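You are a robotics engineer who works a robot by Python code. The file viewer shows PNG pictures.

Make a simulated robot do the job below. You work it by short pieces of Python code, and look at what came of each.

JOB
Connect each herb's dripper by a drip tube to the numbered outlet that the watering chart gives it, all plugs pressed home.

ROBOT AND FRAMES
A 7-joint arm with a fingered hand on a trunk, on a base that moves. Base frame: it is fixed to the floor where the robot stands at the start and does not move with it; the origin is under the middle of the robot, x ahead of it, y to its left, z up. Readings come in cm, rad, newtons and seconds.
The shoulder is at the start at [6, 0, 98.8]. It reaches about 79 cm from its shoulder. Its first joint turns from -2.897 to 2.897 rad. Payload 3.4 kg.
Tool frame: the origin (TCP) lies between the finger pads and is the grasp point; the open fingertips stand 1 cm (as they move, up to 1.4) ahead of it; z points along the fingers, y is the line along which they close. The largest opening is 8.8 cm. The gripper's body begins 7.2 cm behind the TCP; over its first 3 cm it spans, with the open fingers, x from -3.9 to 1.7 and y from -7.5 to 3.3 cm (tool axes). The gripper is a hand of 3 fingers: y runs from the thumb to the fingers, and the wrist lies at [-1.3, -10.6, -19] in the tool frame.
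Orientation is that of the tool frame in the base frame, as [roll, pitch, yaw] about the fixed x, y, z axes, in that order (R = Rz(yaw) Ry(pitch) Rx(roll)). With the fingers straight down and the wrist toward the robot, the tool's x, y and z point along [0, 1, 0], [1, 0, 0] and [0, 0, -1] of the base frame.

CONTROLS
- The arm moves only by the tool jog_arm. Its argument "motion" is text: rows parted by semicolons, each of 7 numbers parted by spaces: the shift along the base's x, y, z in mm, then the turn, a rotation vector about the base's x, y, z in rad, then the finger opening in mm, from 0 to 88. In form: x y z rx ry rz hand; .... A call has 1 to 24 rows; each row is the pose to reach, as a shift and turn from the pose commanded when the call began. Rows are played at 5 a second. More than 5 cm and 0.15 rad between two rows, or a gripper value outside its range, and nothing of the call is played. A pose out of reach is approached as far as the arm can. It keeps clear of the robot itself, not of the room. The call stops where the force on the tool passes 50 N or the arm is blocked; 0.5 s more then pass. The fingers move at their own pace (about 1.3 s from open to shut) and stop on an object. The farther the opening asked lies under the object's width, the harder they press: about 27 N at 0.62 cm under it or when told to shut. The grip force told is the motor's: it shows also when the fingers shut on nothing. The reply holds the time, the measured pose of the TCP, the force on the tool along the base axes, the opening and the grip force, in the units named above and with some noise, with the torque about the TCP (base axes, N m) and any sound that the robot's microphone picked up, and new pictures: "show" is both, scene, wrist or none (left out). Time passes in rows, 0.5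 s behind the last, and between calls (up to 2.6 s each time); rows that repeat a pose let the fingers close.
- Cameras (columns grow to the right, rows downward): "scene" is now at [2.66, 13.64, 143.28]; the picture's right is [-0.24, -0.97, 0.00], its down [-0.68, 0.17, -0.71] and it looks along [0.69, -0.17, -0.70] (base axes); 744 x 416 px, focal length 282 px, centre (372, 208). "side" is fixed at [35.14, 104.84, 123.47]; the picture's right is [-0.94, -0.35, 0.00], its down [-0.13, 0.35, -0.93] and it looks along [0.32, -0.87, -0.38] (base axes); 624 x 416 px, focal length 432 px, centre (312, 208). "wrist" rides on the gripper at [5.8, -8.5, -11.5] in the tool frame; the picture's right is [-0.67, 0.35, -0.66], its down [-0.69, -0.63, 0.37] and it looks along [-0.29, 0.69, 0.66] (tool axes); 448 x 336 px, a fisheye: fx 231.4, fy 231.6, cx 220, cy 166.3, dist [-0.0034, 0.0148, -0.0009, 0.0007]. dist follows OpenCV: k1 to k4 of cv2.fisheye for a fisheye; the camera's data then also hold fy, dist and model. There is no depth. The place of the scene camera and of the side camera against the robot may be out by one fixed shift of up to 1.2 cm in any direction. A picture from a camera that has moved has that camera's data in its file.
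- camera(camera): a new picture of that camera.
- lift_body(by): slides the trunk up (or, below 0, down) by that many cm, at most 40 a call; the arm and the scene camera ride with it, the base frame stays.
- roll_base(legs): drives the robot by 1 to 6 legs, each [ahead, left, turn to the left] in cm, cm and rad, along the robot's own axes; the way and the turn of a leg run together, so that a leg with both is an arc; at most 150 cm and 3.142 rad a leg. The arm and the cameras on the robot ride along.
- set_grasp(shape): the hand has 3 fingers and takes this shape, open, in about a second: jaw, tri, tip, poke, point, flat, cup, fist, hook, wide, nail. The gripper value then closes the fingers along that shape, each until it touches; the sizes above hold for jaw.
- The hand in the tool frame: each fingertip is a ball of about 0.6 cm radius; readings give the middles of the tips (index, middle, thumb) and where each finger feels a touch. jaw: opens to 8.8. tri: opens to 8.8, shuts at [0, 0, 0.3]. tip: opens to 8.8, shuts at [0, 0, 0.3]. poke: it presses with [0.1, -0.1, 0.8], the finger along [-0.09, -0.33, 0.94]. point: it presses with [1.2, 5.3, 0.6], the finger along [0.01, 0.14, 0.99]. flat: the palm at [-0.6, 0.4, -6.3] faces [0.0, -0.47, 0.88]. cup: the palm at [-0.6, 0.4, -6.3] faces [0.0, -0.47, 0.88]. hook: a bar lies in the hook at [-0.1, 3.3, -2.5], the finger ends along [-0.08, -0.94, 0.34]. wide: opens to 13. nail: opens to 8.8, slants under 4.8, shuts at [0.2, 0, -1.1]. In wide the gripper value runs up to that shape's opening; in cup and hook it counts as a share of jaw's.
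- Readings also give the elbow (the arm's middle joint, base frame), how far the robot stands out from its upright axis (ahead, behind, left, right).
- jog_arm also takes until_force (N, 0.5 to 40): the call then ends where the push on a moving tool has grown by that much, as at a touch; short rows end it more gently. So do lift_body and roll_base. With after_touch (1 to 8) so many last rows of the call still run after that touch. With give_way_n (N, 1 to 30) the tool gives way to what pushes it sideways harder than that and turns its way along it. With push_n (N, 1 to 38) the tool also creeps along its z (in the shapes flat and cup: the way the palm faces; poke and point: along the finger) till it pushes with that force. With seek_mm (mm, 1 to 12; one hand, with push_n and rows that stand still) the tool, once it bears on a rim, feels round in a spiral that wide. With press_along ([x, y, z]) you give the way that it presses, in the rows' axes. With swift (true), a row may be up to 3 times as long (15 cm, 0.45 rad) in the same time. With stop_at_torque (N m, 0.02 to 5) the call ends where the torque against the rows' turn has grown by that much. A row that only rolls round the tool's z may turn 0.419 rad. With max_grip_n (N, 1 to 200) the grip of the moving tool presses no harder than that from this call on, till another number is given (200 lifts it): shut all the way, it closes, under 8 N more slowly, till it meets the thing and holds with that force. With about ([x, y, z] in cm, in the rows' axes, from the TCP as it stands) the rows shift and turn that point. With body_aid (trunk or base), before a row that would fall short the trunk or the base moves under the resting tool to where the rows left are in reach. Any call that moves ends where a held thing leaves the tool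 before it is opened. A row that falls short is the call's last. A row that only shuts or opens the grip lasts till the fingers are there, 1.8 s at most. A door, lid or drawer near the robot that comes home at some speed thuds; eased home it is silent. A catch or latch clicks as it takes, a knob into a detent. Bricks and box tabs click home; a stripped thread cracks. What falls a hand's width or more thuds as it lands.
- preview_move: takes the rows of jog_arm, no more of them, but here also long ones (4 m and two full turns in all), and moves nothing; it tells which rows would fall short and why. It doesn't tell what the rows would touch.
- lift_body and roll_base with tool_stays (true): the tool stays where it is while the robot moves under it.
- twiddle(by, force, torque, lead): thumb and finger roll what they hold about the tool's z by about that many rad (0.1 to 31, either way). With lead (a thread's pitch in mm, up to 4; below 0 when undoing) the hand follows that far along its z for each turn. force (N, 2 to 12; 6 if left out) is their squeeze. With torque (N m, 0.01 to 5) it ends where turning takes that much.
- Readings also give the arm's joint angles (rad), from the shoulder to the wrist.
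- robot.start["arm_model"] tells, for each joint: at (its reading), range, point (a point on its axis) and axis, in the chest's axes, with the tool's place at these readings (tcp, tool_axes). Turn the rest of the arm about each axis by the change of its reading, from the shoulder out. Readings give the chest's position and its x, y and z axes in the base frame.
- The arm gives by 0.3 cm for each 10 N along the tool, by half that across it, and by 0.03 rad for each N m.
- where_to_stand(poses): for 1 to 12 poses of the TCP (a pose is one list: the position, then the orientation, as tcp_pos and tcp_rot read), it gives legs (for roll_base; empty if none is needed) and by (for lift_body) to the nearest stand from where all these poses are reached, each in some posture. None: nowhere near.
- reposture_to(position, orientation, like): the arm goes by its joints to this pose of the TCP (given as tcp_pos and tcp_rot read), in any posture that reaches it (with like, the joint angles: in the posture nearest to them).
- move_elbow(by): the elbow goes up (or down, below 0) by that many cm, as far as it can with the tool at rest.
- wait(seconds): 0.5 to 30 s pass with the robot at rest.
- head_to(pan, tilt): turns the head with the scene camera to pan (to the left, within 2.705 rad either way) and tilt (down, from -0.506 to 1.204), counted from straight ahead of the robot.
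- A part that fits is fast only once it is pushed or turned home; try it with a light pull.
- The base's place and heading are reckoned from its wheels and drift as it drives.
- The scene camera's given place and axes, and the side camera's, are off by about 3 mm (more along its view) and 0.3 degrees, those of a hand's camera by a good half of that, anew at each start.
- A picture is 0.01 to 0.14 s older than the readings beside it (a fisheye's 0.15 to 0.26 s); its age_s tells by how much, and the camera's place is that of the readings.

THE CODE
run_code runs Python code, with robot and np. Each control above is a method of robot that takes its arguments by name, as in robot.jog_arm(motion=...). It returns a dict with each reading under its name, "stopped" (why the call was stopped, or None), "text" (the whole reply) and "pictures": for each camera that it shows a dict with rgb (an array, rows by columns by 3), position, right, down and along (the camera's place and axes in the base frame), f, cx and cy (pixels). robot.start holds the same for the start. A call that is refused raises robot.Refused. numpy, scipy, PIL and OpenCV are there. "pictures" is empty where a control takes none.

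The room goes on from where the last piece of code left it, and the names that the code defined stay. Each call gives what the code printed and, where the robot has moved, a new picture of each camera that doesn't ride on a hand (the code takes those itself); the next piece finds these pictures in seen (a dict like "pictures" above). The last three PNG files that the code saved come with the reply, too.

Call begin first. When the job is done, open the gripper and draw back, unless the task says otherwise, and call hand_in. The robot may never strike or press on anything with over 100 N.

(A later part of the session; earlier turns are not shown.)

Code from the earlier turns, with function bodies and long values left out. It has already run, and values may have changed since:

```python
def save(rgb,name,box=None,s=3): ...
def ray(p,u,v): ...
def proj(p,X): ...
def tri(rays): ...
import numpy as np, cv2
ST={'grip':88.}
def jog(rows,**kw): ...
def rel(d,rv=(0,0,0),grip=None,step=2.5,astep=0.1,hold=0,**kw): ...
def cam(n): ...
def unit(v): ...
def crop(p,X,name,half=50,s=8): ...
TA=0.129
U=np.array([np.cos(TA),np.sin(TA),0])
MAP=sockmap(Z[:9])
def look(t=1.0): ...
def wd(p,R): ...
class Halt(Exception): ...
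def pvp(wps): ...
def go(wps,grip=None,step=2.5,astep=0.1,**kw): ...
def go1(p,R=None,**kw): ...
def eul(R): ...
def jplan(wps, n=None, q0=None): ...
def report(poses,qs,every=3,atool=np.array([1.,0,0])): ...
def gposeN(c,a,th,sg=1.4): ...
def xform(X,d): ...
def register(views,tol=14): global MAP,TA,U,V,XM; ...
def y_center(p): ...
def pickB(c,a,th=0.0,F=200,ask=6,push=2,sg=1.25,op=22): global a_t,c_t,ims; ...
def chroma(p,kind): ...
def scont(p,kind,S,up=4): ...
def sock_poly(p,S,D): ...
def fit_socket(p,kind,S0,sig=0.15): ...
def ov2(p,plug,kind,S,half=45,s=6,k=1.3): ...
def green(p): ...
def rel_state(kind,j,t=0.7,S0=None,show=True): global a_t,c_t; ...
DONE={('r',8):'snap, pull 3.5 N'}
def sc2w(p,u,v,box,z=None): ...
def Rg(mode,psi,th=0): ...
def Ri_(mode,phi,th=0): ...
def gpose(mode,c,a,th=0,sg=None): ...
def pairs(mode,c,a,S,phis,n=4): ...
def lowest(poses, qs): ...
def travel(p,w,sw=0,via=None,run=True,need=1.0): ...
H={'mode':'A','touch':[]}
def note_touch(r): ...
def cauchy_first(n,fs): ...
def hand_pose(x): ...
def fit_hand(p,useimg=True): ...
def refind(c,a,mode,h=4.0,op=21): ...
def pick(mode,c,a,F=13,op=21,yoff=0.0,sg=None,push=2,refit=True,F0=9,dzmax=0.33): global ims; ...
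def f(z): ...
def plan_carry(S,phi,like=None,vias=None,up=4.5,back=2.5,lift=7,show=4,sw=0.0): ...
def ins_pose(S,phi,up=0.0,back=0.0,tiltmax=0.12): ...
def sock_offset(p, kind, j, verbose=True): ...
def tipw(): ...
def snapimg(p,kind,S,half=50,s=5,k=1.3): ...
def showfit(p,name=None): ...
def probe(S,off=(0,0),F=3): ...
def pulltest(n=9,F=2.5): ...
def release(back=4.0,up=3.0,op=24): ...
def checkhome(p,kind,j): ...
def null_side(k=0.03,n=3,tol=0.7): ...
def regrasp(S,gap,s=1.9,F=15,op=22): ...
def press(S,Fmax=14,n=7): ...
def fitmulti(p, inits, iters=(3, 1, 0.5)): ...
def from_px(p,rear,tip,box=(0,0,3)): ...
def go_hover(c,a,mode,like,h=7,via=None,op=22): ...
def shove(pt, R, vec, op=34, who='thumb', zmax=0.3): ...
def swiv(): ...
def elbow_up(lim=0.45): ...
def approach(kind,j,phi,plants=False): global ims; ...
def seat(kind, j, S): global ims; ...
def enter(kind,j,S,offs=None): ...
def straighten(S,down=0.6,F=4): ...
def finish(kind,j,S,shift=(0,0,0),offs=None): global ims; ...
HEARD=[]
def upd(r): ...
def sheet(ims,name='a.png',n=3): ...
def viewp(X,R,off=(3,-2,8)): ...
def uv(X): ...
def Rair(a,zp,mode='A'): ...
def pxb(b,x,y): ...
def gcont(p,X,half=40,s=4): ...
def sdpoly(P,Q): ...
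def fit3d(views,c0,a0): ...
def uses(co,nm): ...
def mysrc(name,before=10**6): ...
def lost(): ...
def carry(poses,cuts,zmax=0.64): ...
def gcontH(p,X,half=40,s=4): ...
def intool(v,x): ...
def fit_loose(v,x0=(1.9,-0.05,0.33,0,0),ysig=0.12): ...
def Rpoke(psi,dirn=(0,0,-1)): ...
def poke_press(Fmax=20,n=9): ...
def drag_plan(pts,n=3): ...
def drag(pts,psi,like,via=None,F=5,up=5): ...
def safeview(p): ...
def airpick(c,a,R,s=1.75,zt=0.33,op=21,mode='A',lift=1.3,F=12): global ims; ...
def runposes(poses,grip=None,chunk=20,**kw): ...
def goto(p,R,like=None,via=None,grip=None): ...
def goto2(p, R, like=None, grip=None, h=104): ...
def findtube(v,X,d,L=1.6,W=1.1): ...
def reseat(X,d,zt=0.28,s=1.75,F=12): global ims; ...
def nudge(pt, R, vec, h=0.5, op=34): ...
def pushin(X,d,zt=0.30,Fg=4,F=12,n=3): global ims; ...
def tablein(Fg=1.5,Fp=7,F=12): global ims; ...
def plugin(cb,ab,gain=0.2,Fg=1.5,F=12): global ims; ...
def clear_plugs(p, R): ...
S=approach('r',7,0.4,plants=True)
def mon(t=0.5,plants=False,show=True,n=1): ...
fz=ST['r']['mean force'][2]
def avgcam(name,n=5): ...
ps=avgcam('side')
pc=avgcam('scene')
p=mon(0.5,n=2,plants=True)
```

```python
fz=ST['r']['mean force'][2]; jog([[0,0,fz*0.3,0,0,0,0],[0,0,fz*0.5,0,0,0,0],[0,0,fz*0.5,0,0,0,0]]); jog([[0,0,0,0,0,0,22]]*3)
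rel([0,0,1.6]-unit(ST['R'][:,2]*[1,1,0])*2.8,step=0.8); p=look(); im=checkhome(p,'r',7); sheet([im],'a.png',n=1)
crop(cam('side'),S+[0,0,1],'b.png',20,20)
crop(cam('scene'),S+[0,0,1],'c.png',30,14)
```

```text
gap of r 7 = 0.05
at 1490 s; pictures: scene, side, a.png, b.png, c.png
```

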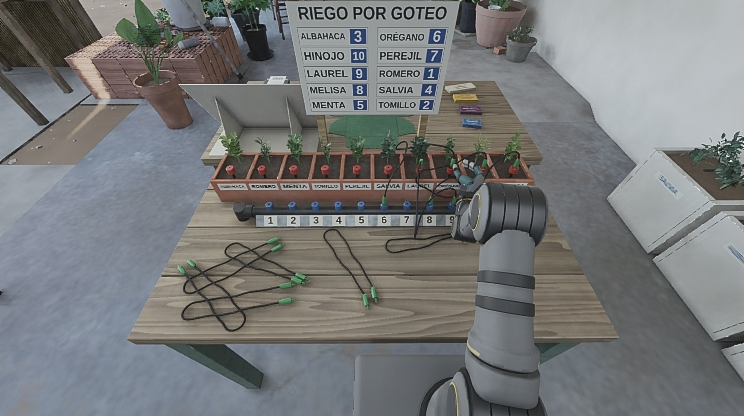

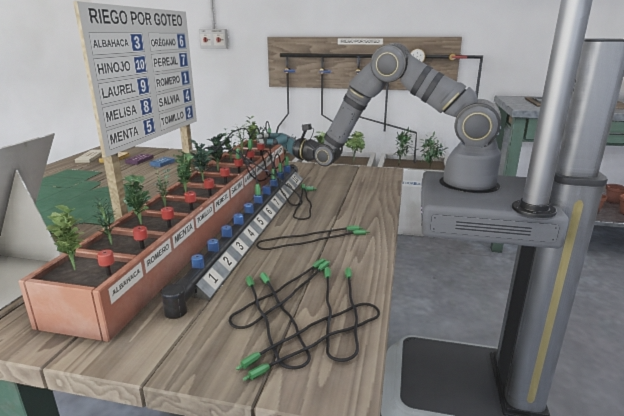

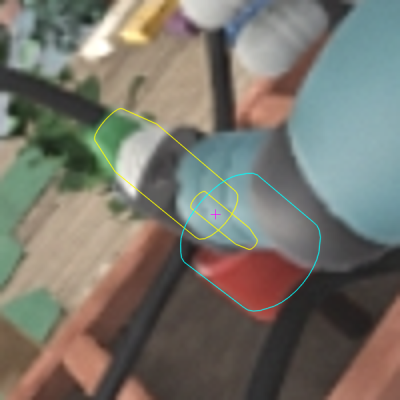

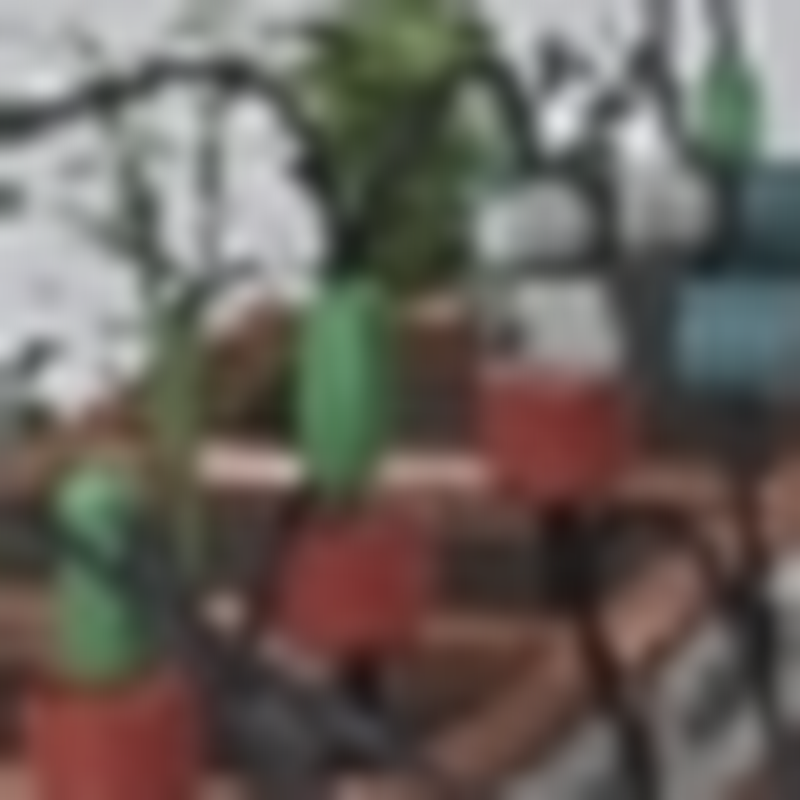

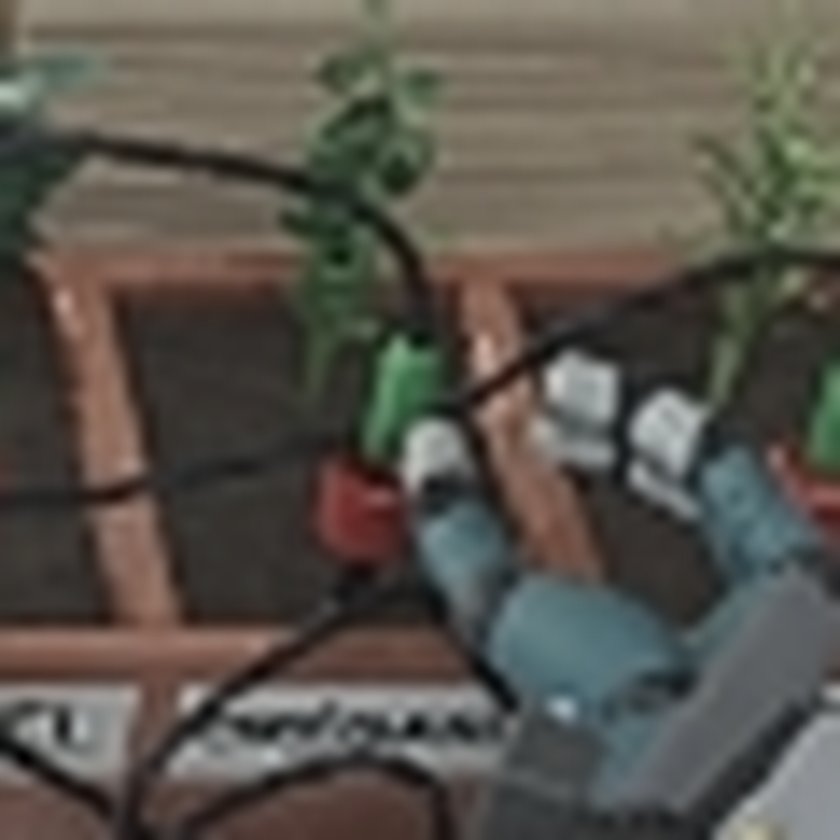

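```python
rel([0,0,2.6],step=0.8); p=look(0.8); im=checkhome(p,'r',7); sheet([im],'a.png',n=1)
crop(p,S+[0,0,0.8],'b.png',40,11)
```

```text
gap of r 7 = 1.18
at 1492 s; pictures: scene, side, a.png, b.png
```

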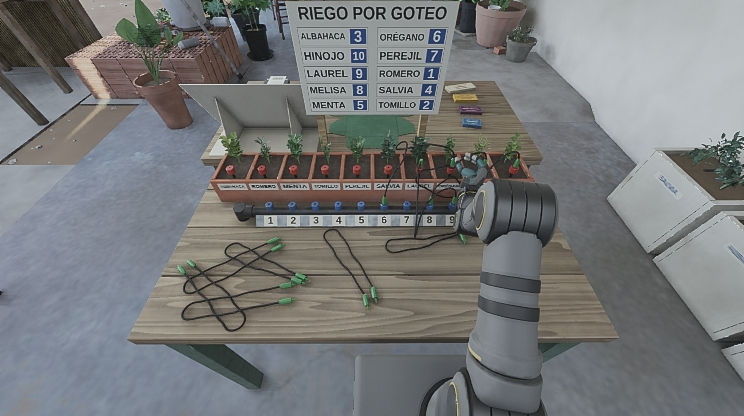

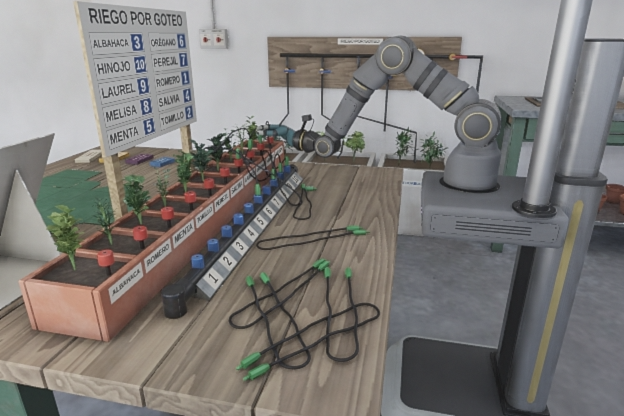

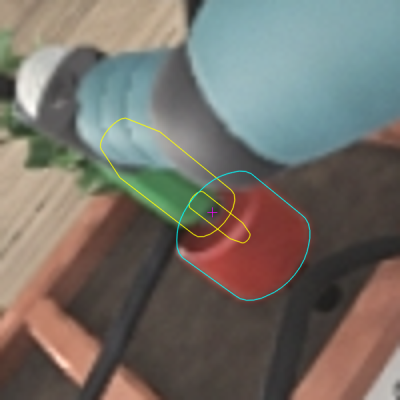

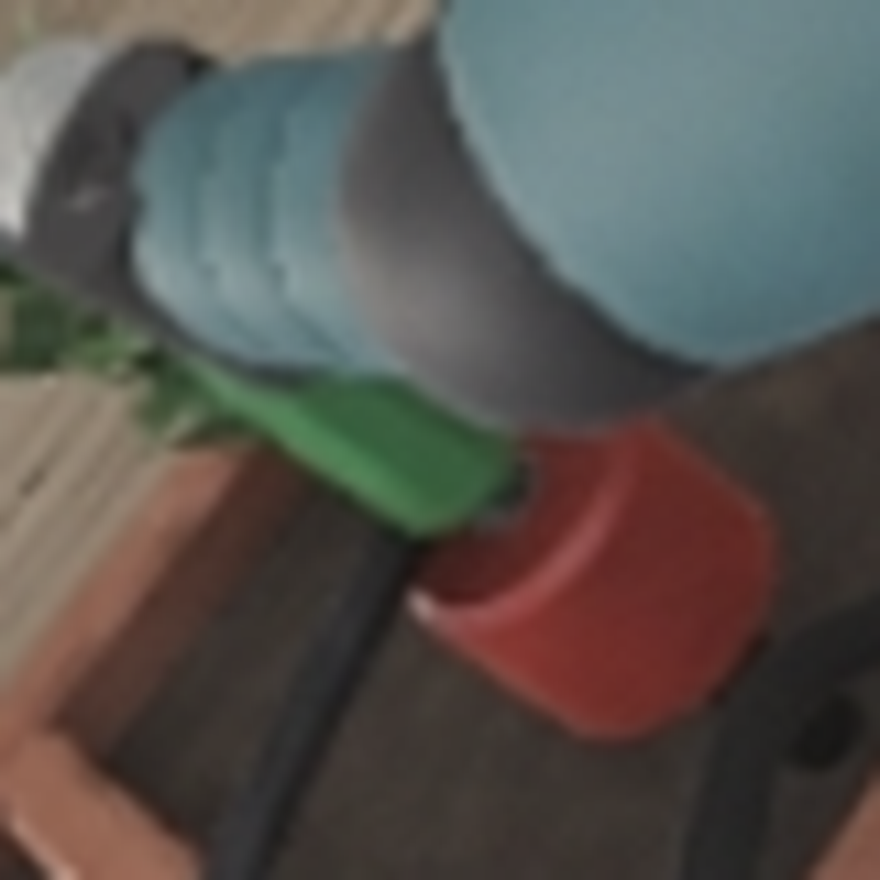

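```python
print(mysrc('crop'));print(mysrc('pxb'));print(mysrc('tri'));print(mysrc('ray'));print(mysrc('Ri_'));print(mysrc('sc2w'));print(mysrc('go1'));print(mysrc('go'))
pc=avgcam('scene'); bc=crop(pc,S+[0,0,1],'c.png',45,10)
bw=crop(p,S+[0,0,0.8],'b.png',100,4.5)
ps=avgcam('side'); bs=crop(ps,S+[0,0,1],'a.png',30,14)
print(uv(S),uv(ST['p']))
```

```text
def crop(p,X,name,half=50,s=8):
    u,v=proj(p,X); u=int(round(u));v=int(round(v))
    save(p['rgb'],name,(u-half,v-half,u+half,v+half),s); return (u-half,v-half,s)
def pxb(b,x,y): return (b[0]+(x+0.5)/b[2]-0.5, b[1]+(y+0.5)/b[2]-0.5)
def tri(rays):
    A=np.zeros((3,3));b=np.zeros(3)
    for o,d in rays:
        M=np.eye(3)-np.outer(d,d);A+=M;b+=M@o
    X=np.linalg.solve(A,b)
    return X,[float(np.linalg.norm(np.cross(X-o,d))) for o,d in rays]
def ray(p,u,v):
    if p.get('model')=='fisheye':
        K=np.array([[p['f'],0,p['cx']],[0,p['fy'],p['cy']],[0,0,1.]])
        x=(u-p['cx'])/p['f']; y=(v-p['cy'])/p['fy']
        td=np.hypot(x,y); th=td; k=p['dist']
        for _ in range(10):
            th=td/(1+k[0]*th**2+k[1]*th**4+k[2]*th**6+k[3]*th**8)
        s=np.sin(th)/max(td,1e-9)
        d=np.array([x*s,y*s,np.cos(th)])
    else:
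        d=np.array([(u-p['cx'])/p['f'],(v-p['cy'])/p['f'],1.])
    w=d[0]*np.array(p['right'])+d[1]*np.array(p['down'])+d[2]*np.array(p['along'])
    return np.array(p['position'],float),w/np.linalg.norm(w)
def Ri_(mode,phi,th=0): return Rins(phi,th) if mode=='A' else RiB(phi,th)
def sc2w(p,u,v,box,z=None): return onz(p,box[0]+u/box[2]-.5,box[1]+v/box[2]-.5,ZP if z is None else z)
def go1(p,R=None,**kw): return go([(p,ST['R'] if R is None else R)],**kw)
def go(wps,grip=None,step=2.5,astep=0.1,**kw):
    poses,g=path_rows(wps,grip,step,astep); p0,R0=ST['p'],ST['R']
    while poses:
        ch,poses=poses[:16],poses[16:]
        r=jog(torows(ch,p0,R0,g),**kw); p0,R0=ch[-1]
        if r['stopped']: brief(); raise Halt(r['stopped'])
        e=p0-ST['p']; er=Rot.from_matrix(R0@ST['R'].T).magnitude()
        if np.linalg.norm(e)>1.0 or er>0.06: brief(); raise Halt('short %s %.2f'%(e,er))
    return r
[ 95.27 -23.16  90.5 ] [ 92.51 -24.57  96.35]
at 1492 s; pictures: c.png, b.png, a.png
```

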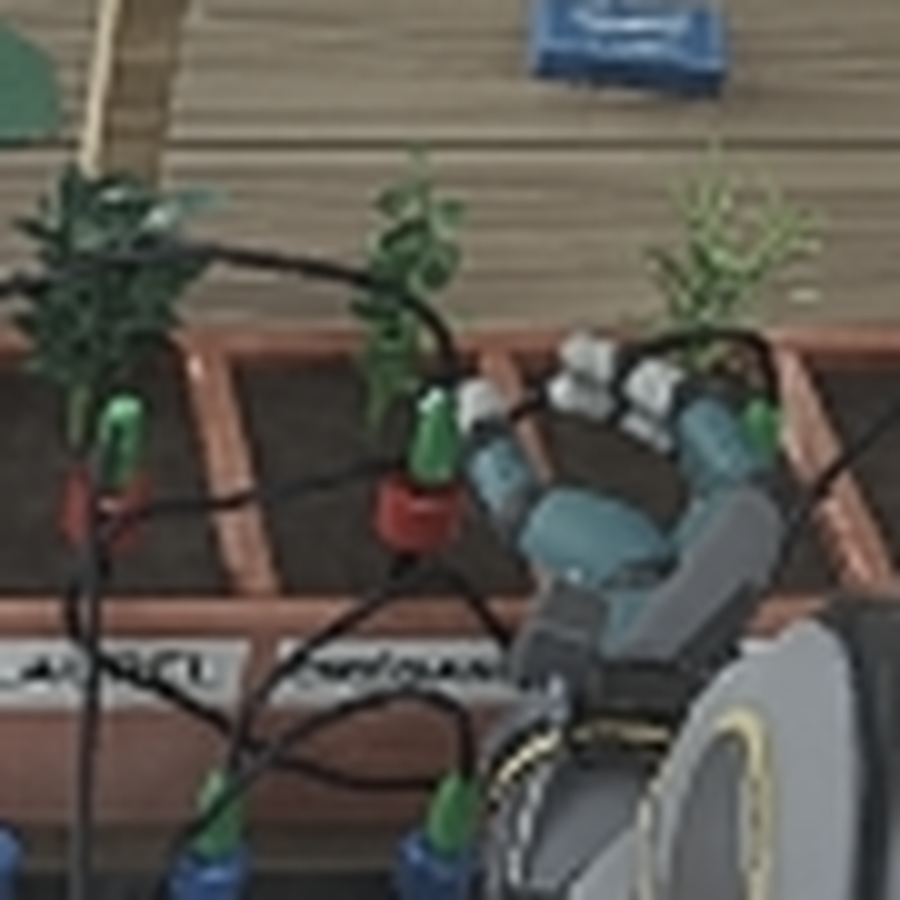

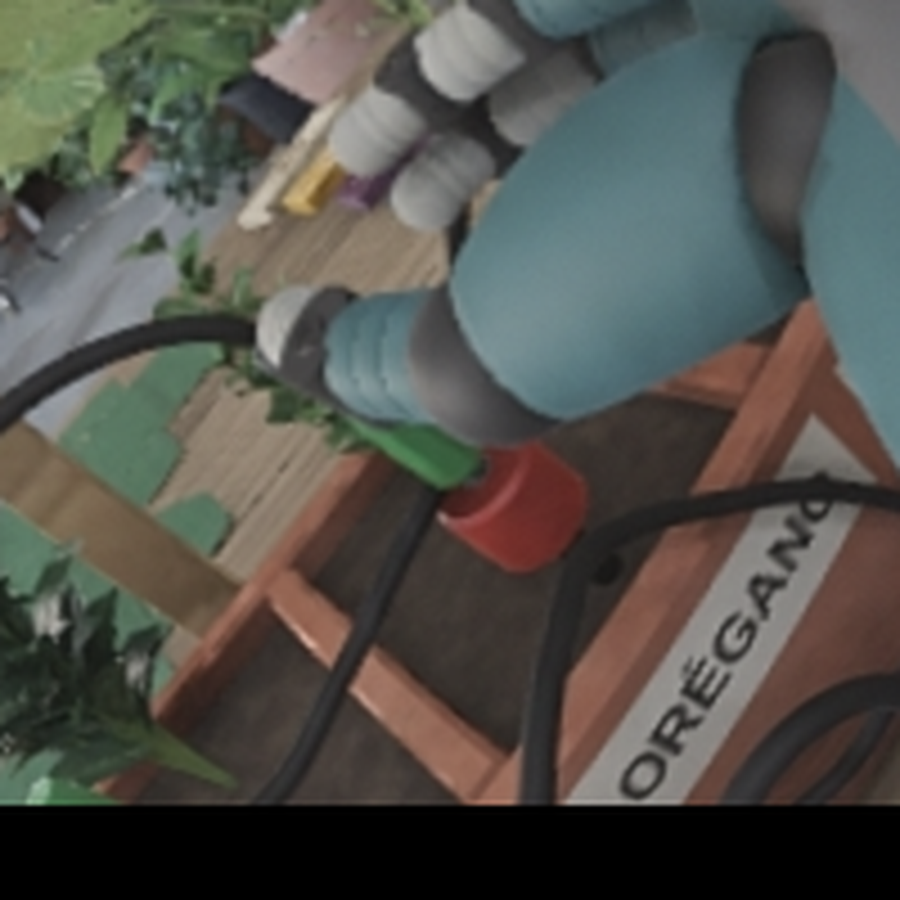

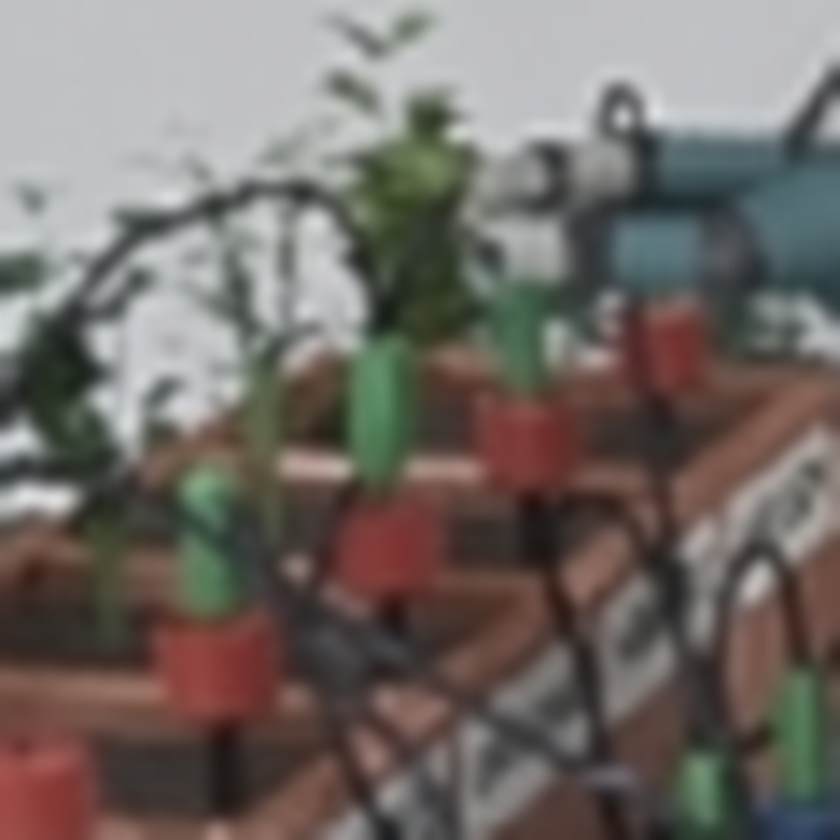

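```python
def poly_rays(p,box,pts,ref_px=None,refX=None,n=12):
    pts=np.array([pxb(box,*q) for q in pts],float)
    if ref_px is not None: pts+=proj(p,refX)-np.array(pxb(box,*ref_px))
    out=[]
    for a,b in zip(pts[:-1],pts[1:]):
        for t in np.linspace(0,1,n,endpoint=False): out.append(ray(p,*(a+(b-a)*t)))
    return out
Sc=S-[0,0,0.75]
rw=poly_rays(p,bw,[(432,490),(410,540),(375,610),(340,680),(305,750),(270,800)],(515,503),Sc)
rs=poly_rays(ps,bs,[(356,480),(335,530),(318,575),(300,610)],(388,550),Sc)
rc=poly_rays(pc,bc,[(405,462),(380,468),(330,478),(250,497),(160,508)],(418,515),Sc)
for r1 in rw[::6]:
    o=[]
    for rr in (rs,rc):
        b=min((tri([r1,r2]) for r2 in rr),key=lambda x:x[1][0]); o.append((uv(b[0])-uv(S),round(b[1][0],2)))
    print(o)
```

```text
[(array([0.56, 0.72, 0.61]), 0.01), (array([1.33, 0.66, 0.18]), 0.01)]
[(array([0.44, 1.25, 0.55]), 0.0), (array([1.31, 1.21, 0.04]), 0.02)]
[(array([0.33, 1.76, 0.49]), 0.01), (array([ 1.21,  1.75, -0.03]), 0.0)]
[(array([0.18, 2.51, 0.41]), 0.0), (array([ 1.08,  2.53, -0.12]), 0.0)]
[(array([0.01, 3.24, 0.35]), 0.0), (array([ 0.88,  3.3 , -0.18]), 0.01)]
[(array([-0.17,  3.96,  0.3 ]), 0.0), (array([ 0.48,  4.02, -0.06]), 0.03)]
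[(array([-0.35,  4.68,  0.24]), 0.0), (array([ 0.44,  4.8 , -0.25]), 0.0)]
[(array([-0.52,  5.4 ,  0.18]), 0.0), (array([ 0.53,  5.61, -0.51]), 0.02)]
[(array([-0.67,  6.12,  0.1 ]), 0.01), (array([ 0.73,  6.47, -0.83]), 0.02)]
[(array([-0.81,  6.67,  0.13]), 0.0), (array([ 0.41,  7.01, -0.65]), 0.0)]
at 1492 s; pictures: none, as the robot has not moved
```

```python
S=MAP['r'][7]+sock_offset(p,'r',7); print(uv(S))
S=0.5*(S+H['S'])
R=Ri_('A',TA+0.55,0.03); gap=0.45; s_=1.75
tp=S+[0,0,gap+s_]-R@np.array([0,-0.15,0.22]); h=unit(R[:,2]*[1,1,0])
print('clear',clear_plugs(tp,R),wd(tp,R)); print(pvp([(tp-h*2.8+[0,0,3],R),(tp-h*2.8,R),(tp+h*0.6,R)]))
try:
    go([(tp-h*2.8+[0,0,3],R),(tp-h*2.8,R)],step=1.2,grip=24); p=look(0.6); print(ST['r']['mean force'],ST['p']-(tp-h*2.8))
    go1(tp-h*1.5,R,step=0.6); look(0.5); go1(tp+h*0.6,R,step=0.4,until_force=3); p=look(0.6); print(ST['r']['mean force'],ST['r'].get('touch'),ST['p']-tp)
except Halt as e: print('HALT',e)
crop(p,S+[0,0,1],'a.png',50,8); crop(avgcam('side',3),S+[0,0,1],'b.png',20,20); crop(avgcam('scene',3),S+[0,0,1],'c.png',30,14)
```

```text
offset [ 0.01  0.11 -0.01] holes [] outlines ['b9', 'r7', 'r8'] 0.72
[ 95.27 -23.16  90.49]
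clear (np.float64(1.43), ('b', 8, 3.0)) 44.39581797803738
every row is in reach
[-0.11, -0.05, 0.24] [-0.13  0.04 -0.06]
[-0.53, -0.41, -0.35] None [ 0.64  0.42 -0.05]
at 1498 s; pictures: scene, side, a.png, b.png, c.png
```

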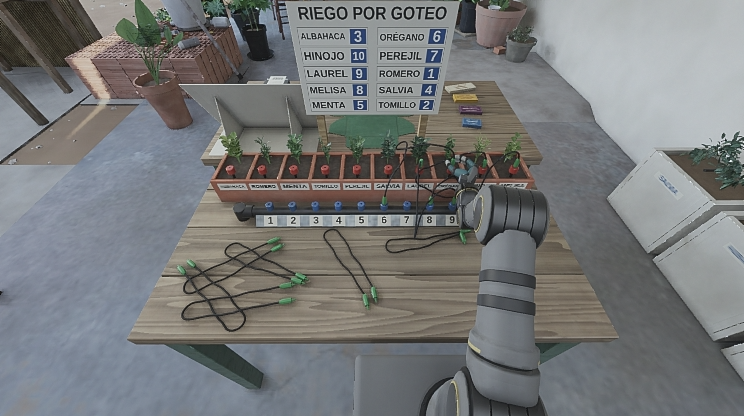

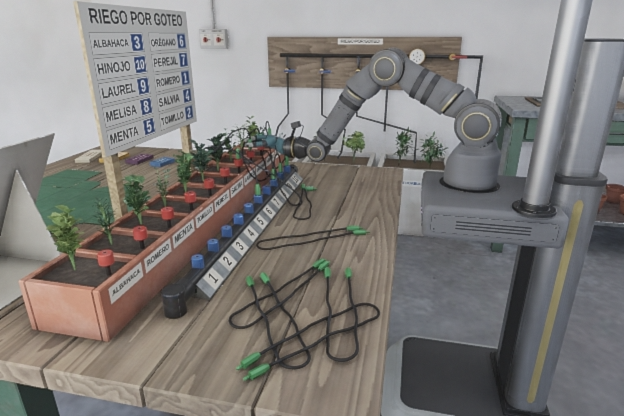

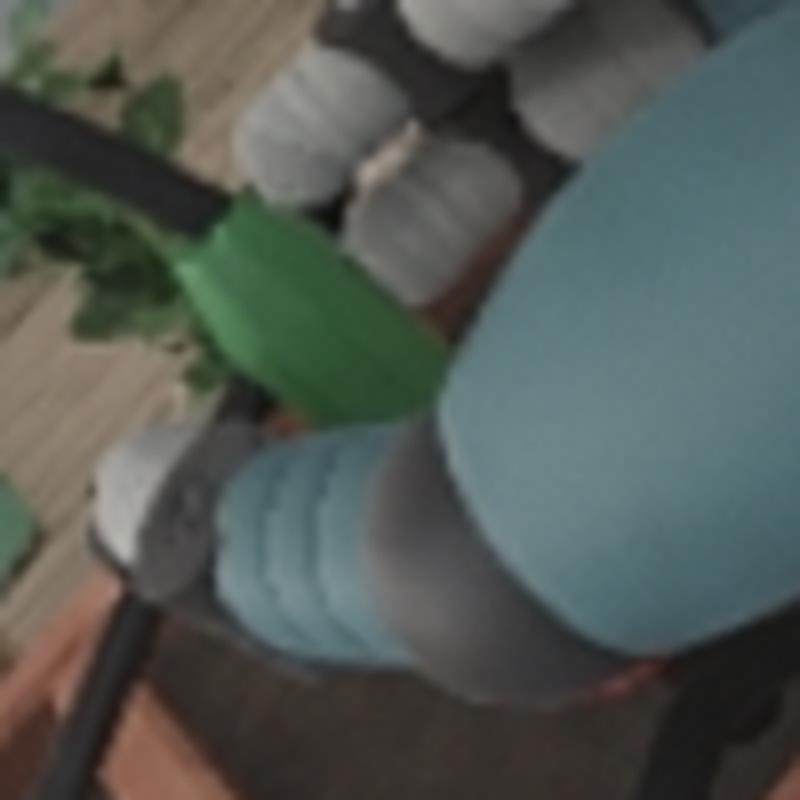

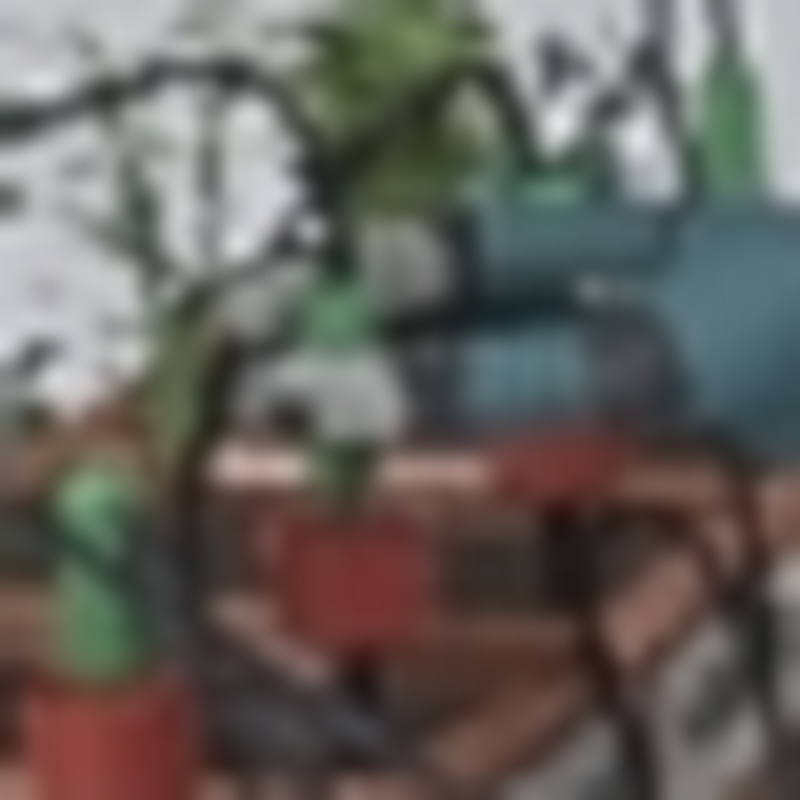

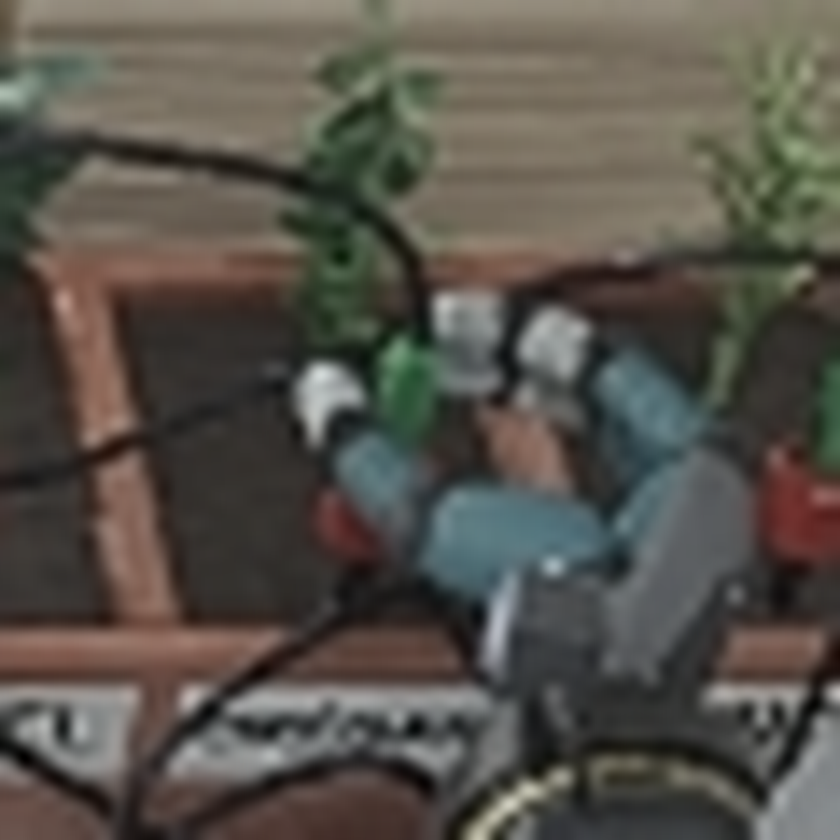

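```python
try:
    regrasp(S,gap,s=1.75,F=17,op=24); press(S,Fmax=16)
except Halt as e: print('HALT',e)
p=look(0.5); print(H.get('snap'))
crop(p,S+[0,0,1],'a.png',50,8); crop(avgcam('side',3),S+[0,0,1],'b.png',20,20)
```

```text
regrasp 0.48 [[0.49, 0.26, 0.38], [-1.02, 0.38, 0.31], [-0.04, -0.77, 0.19]] [0.34, -0.21, 0.2] 
  side force [ 0.4  -0.19  1.03]
  press [1.02 0.37 4.11] depth 0.76 0.48 [] 
  press [ 1.19 -0.55  7.26] depth 0.79 0.48 [] 
  press [ 0.53 -0.99  8.86] depth 0.84 0.48 [] 
  press [ 0.68 -1.47 10.52] depth 0.93 0.48 [] 
   ** heard snap 1510.7
  press [ 0.35 -1.25  7.99] depth 1.31 0.48 ['snap'] 
True
at 1512 s; pictures: scene, side, a.png, b.png
```

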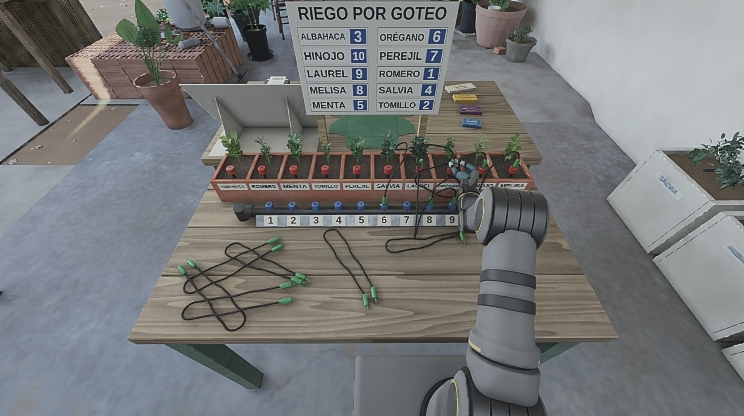

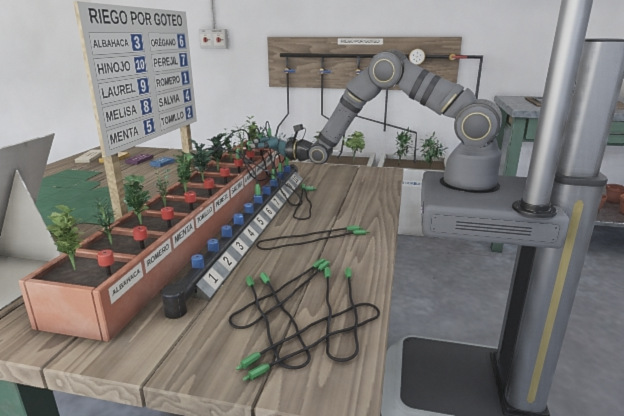

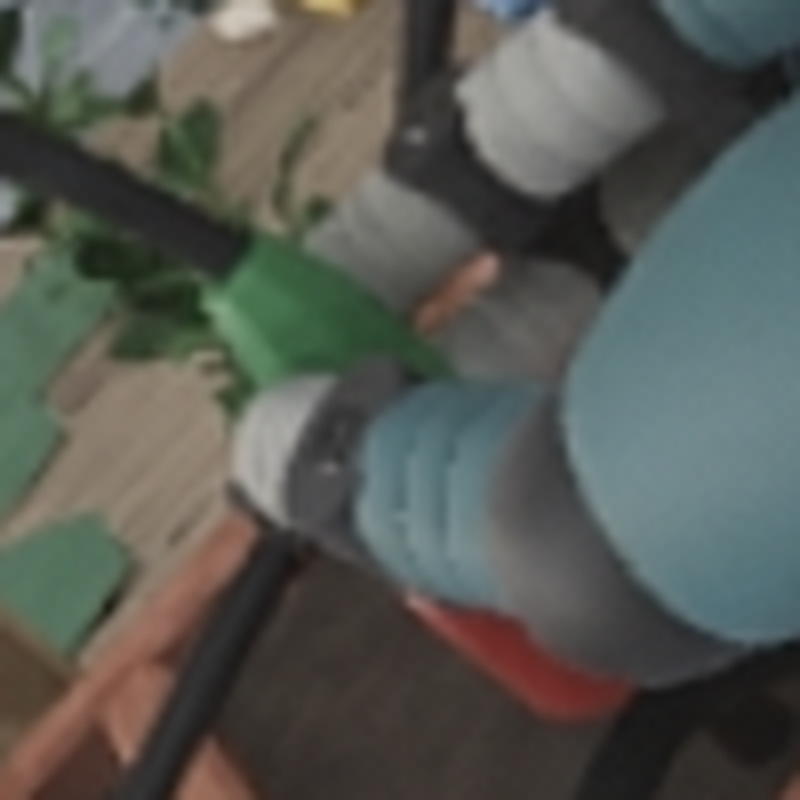

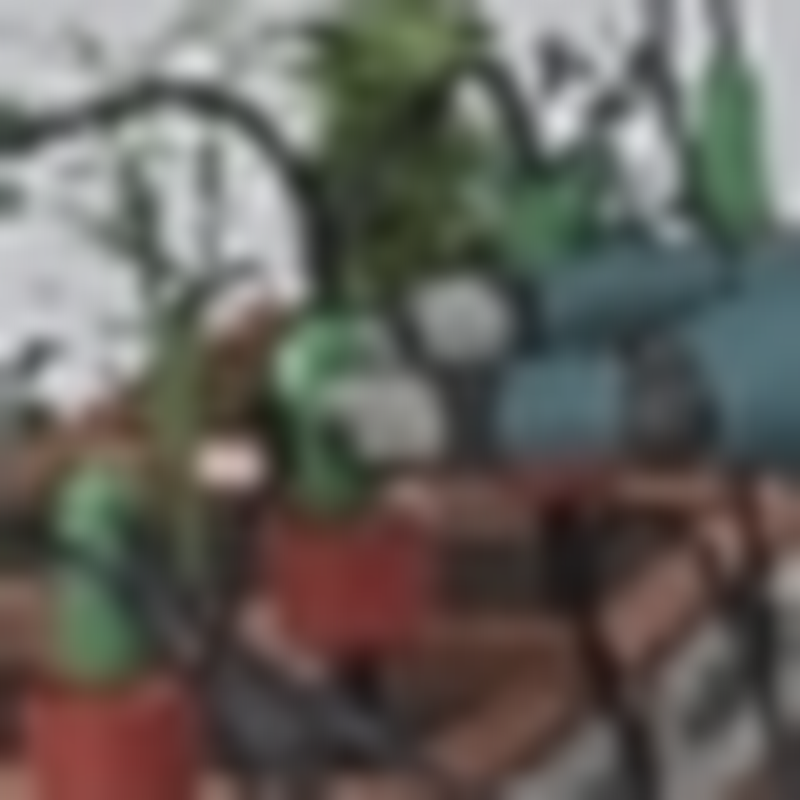

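```python
try:
    fz=pulltest(); p=release(back=5,up=5.5); im=checkhome(p,'r',7); DONE[('r',7)]='snap, pull %.1f, gap %s'%(fz,H['gap']); sheet([im],'a.png',n=1)
    rel(-U*7+[0,0,4],step=2); p=look(0.6); save(p['rgb'],'b.png',None,2.2)
except Halt as e: print('HALT',e)
print(uv(ST['p']),ST['r']['mean force'])
```

```text
** heard pop 1520.6
heard None pop
pull -0.11 steps 9
gap of r 7 = 0.31
[ 84.03 -26.09 102.86] [-0.09, 0.11, -0.03]
at 1529 s; pictures: scene, side, a.png, b.png
```

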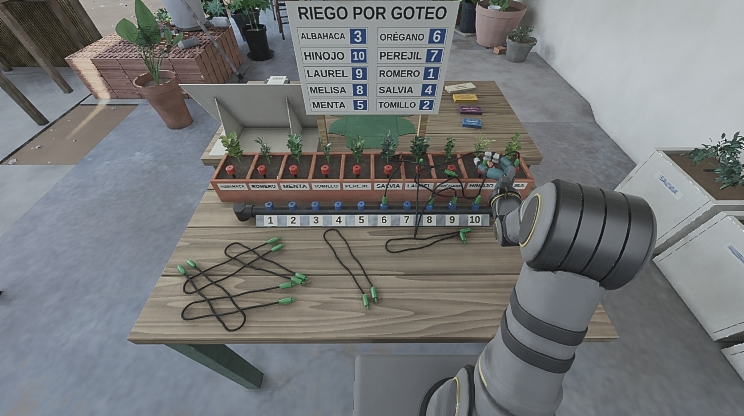

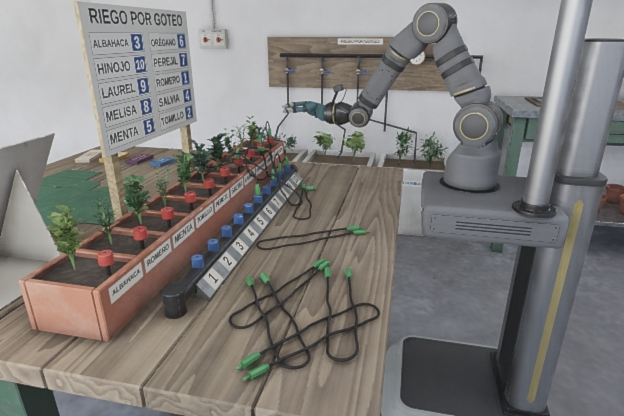

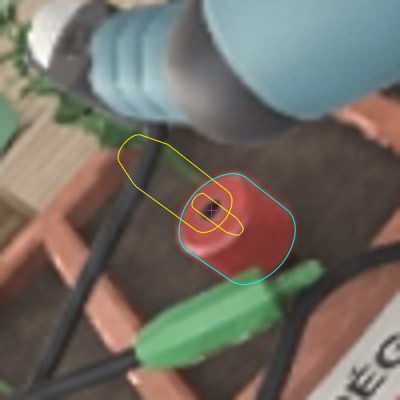

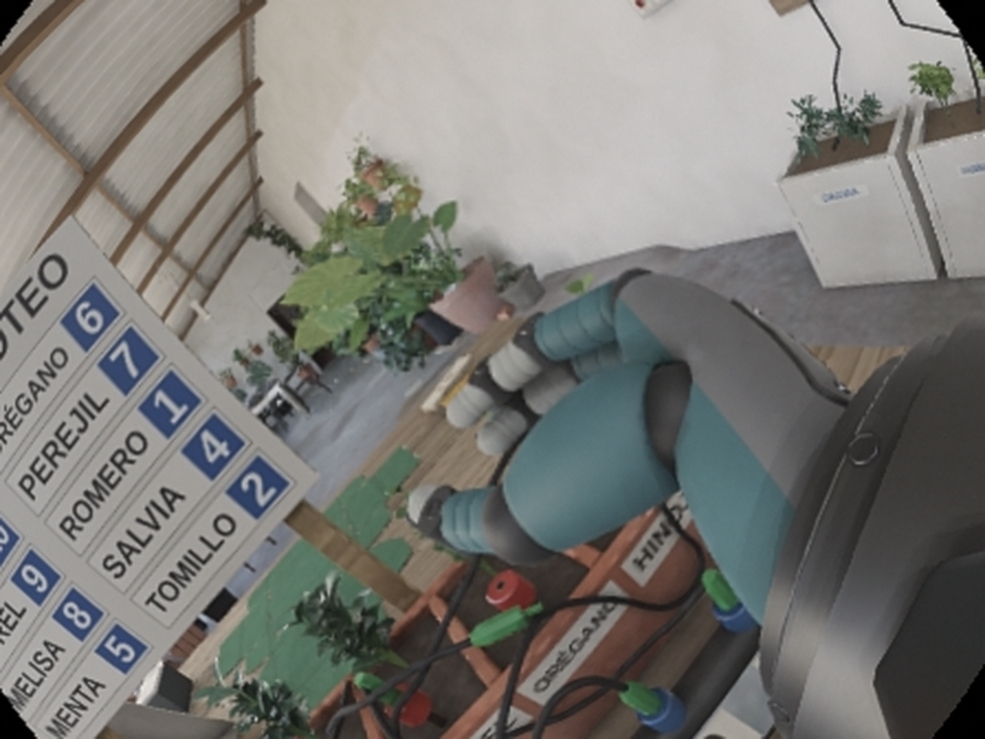

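```python
del DONE[('r',7)]
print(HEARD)
for n in ['fit3d','airpick','Rair','viewp','goto2','sols','clear_plugs','intool','_mon']:
    print(mysrc(n))
v1=look(0.5); b1=crop(v1,S+[-1.5,1,0],'a.png',60,7)
ps=avgcam('side',3); bs=crop(ps,S+[-1.5,1,0],'b.png',35,12); pc=avgcam('scene',3); bc=crop(pc,S+[-1.5,1,0],'c.png',50,9)
```

```text
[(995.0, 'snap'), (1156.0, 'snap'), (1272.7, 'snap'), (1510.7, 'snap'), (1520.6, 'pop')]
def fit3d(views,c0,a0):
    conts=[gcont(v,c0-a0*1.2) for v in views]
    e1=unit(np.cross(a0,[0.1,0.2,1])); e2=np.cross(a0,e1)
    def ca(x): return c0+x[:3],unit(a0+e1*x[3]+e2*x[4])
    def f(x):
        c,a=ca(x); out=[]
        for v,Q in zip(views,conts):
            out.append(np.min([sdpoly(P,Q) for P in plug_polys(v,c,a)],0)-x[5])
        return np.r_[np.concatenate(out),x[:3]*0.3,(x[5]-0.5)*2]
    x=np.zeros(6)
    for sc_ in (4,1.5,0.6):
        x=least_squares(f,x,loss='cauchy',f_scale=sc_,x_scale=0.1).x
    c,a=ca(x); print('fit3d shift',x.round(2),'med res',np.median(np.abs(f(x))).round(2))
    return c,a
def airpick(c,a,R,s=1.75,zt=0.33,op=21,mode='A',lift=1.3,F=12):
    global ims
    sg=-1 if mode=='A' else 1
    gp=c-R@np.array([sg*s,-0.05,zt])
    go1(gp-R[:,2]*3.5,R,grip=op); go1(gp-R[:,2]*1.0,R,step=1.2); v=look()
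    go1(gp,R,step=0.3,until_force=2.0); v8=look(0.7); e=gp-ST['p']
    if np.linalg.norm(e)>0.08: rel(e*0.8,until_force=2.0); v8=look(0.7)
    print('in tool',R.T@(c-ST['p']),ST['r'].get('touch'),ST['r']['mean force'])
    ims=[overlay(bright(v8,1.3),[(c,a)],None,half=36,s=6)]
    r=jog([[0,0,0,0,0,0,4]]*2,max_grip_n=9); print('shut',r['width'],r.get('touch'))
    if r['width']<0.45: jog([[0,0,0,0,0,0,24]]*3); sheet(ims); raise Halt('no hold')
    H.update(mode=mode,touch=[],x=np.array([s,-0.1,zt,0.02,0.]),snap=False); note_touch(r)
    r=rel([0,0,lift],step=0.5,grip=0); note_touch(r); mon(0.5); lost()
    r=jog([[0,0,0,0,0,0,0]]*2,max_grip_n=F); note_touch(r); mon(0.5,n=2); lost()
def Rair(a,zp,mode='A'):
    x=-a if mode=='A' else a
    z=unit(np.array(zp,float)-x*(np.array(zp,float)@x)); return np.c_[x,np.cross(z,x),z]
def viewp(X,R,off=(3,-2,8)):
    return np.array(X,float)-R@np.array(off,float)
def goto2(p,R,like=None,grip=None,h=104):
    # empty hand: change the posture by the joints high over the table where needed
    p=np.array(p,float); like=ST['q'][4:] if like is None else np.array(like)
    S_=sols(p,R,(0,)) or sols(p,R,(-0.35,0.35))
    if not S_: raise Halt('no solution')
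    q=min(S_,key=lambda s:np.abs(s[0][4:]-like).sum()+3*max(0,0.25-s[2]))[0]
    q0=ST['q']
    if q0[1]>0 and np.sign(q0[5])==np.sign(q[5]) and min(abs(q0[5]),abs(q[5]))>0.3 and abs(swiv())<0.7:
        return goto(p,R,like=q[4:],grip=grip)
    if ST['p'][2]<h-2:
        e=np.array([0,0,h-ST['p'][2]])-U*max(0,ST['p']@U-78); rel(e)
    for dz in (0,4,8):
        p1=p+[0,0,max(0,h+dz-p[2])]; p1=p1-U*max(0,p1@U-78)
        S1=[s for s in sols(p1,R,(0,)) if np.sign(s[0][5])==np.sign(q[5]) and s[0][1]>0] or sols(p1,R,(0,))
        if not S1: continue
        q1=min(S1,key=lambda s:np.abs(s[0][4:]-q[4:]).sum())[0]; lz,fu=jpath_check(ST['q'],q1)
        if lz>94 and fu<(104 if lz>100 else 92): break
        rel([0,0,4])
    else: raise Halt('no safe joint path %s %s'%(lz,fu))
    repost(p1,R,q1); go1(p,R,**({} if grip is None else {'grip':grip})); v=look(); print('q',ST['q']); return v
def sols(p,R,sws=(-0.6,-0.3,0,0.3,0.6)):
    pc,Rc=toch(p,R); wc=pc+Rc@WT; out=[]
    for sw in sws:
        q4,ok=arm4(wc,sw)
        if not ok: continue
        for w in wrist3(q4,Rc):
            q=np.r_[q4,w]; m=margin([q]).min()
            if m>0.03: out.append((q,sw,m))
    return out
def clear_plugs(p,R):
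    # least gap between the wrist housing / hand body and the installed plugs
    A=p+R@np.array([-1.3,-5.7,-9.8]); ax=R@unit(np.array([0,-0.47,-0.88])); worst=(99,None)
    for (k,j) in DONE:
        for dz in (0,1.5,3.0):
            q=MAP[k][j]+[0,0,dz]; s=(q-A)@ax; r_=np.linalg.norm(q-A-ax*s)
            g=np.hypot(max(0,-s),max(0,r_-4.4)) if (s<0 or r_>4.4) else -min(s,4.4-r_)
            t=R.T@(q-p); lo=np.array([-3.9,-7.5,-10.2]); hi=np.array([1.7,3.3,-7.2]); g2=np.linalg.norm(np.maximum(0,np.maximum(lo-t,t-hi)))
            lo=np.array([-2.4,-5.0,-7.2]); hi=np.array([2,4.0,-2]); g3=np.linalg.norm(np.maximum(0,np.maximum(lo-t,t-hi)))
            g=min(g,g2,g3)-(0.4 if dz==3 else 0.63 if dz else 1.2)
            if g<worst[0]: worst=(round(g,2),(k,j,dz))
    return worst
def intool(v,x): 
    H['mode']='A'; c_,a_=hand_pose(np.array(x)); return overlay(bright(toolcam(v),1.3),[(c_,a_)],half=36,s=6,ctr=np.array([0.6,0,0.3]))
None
at 1530 s; pictures: scene, side, a.png, b.png, c.png
```

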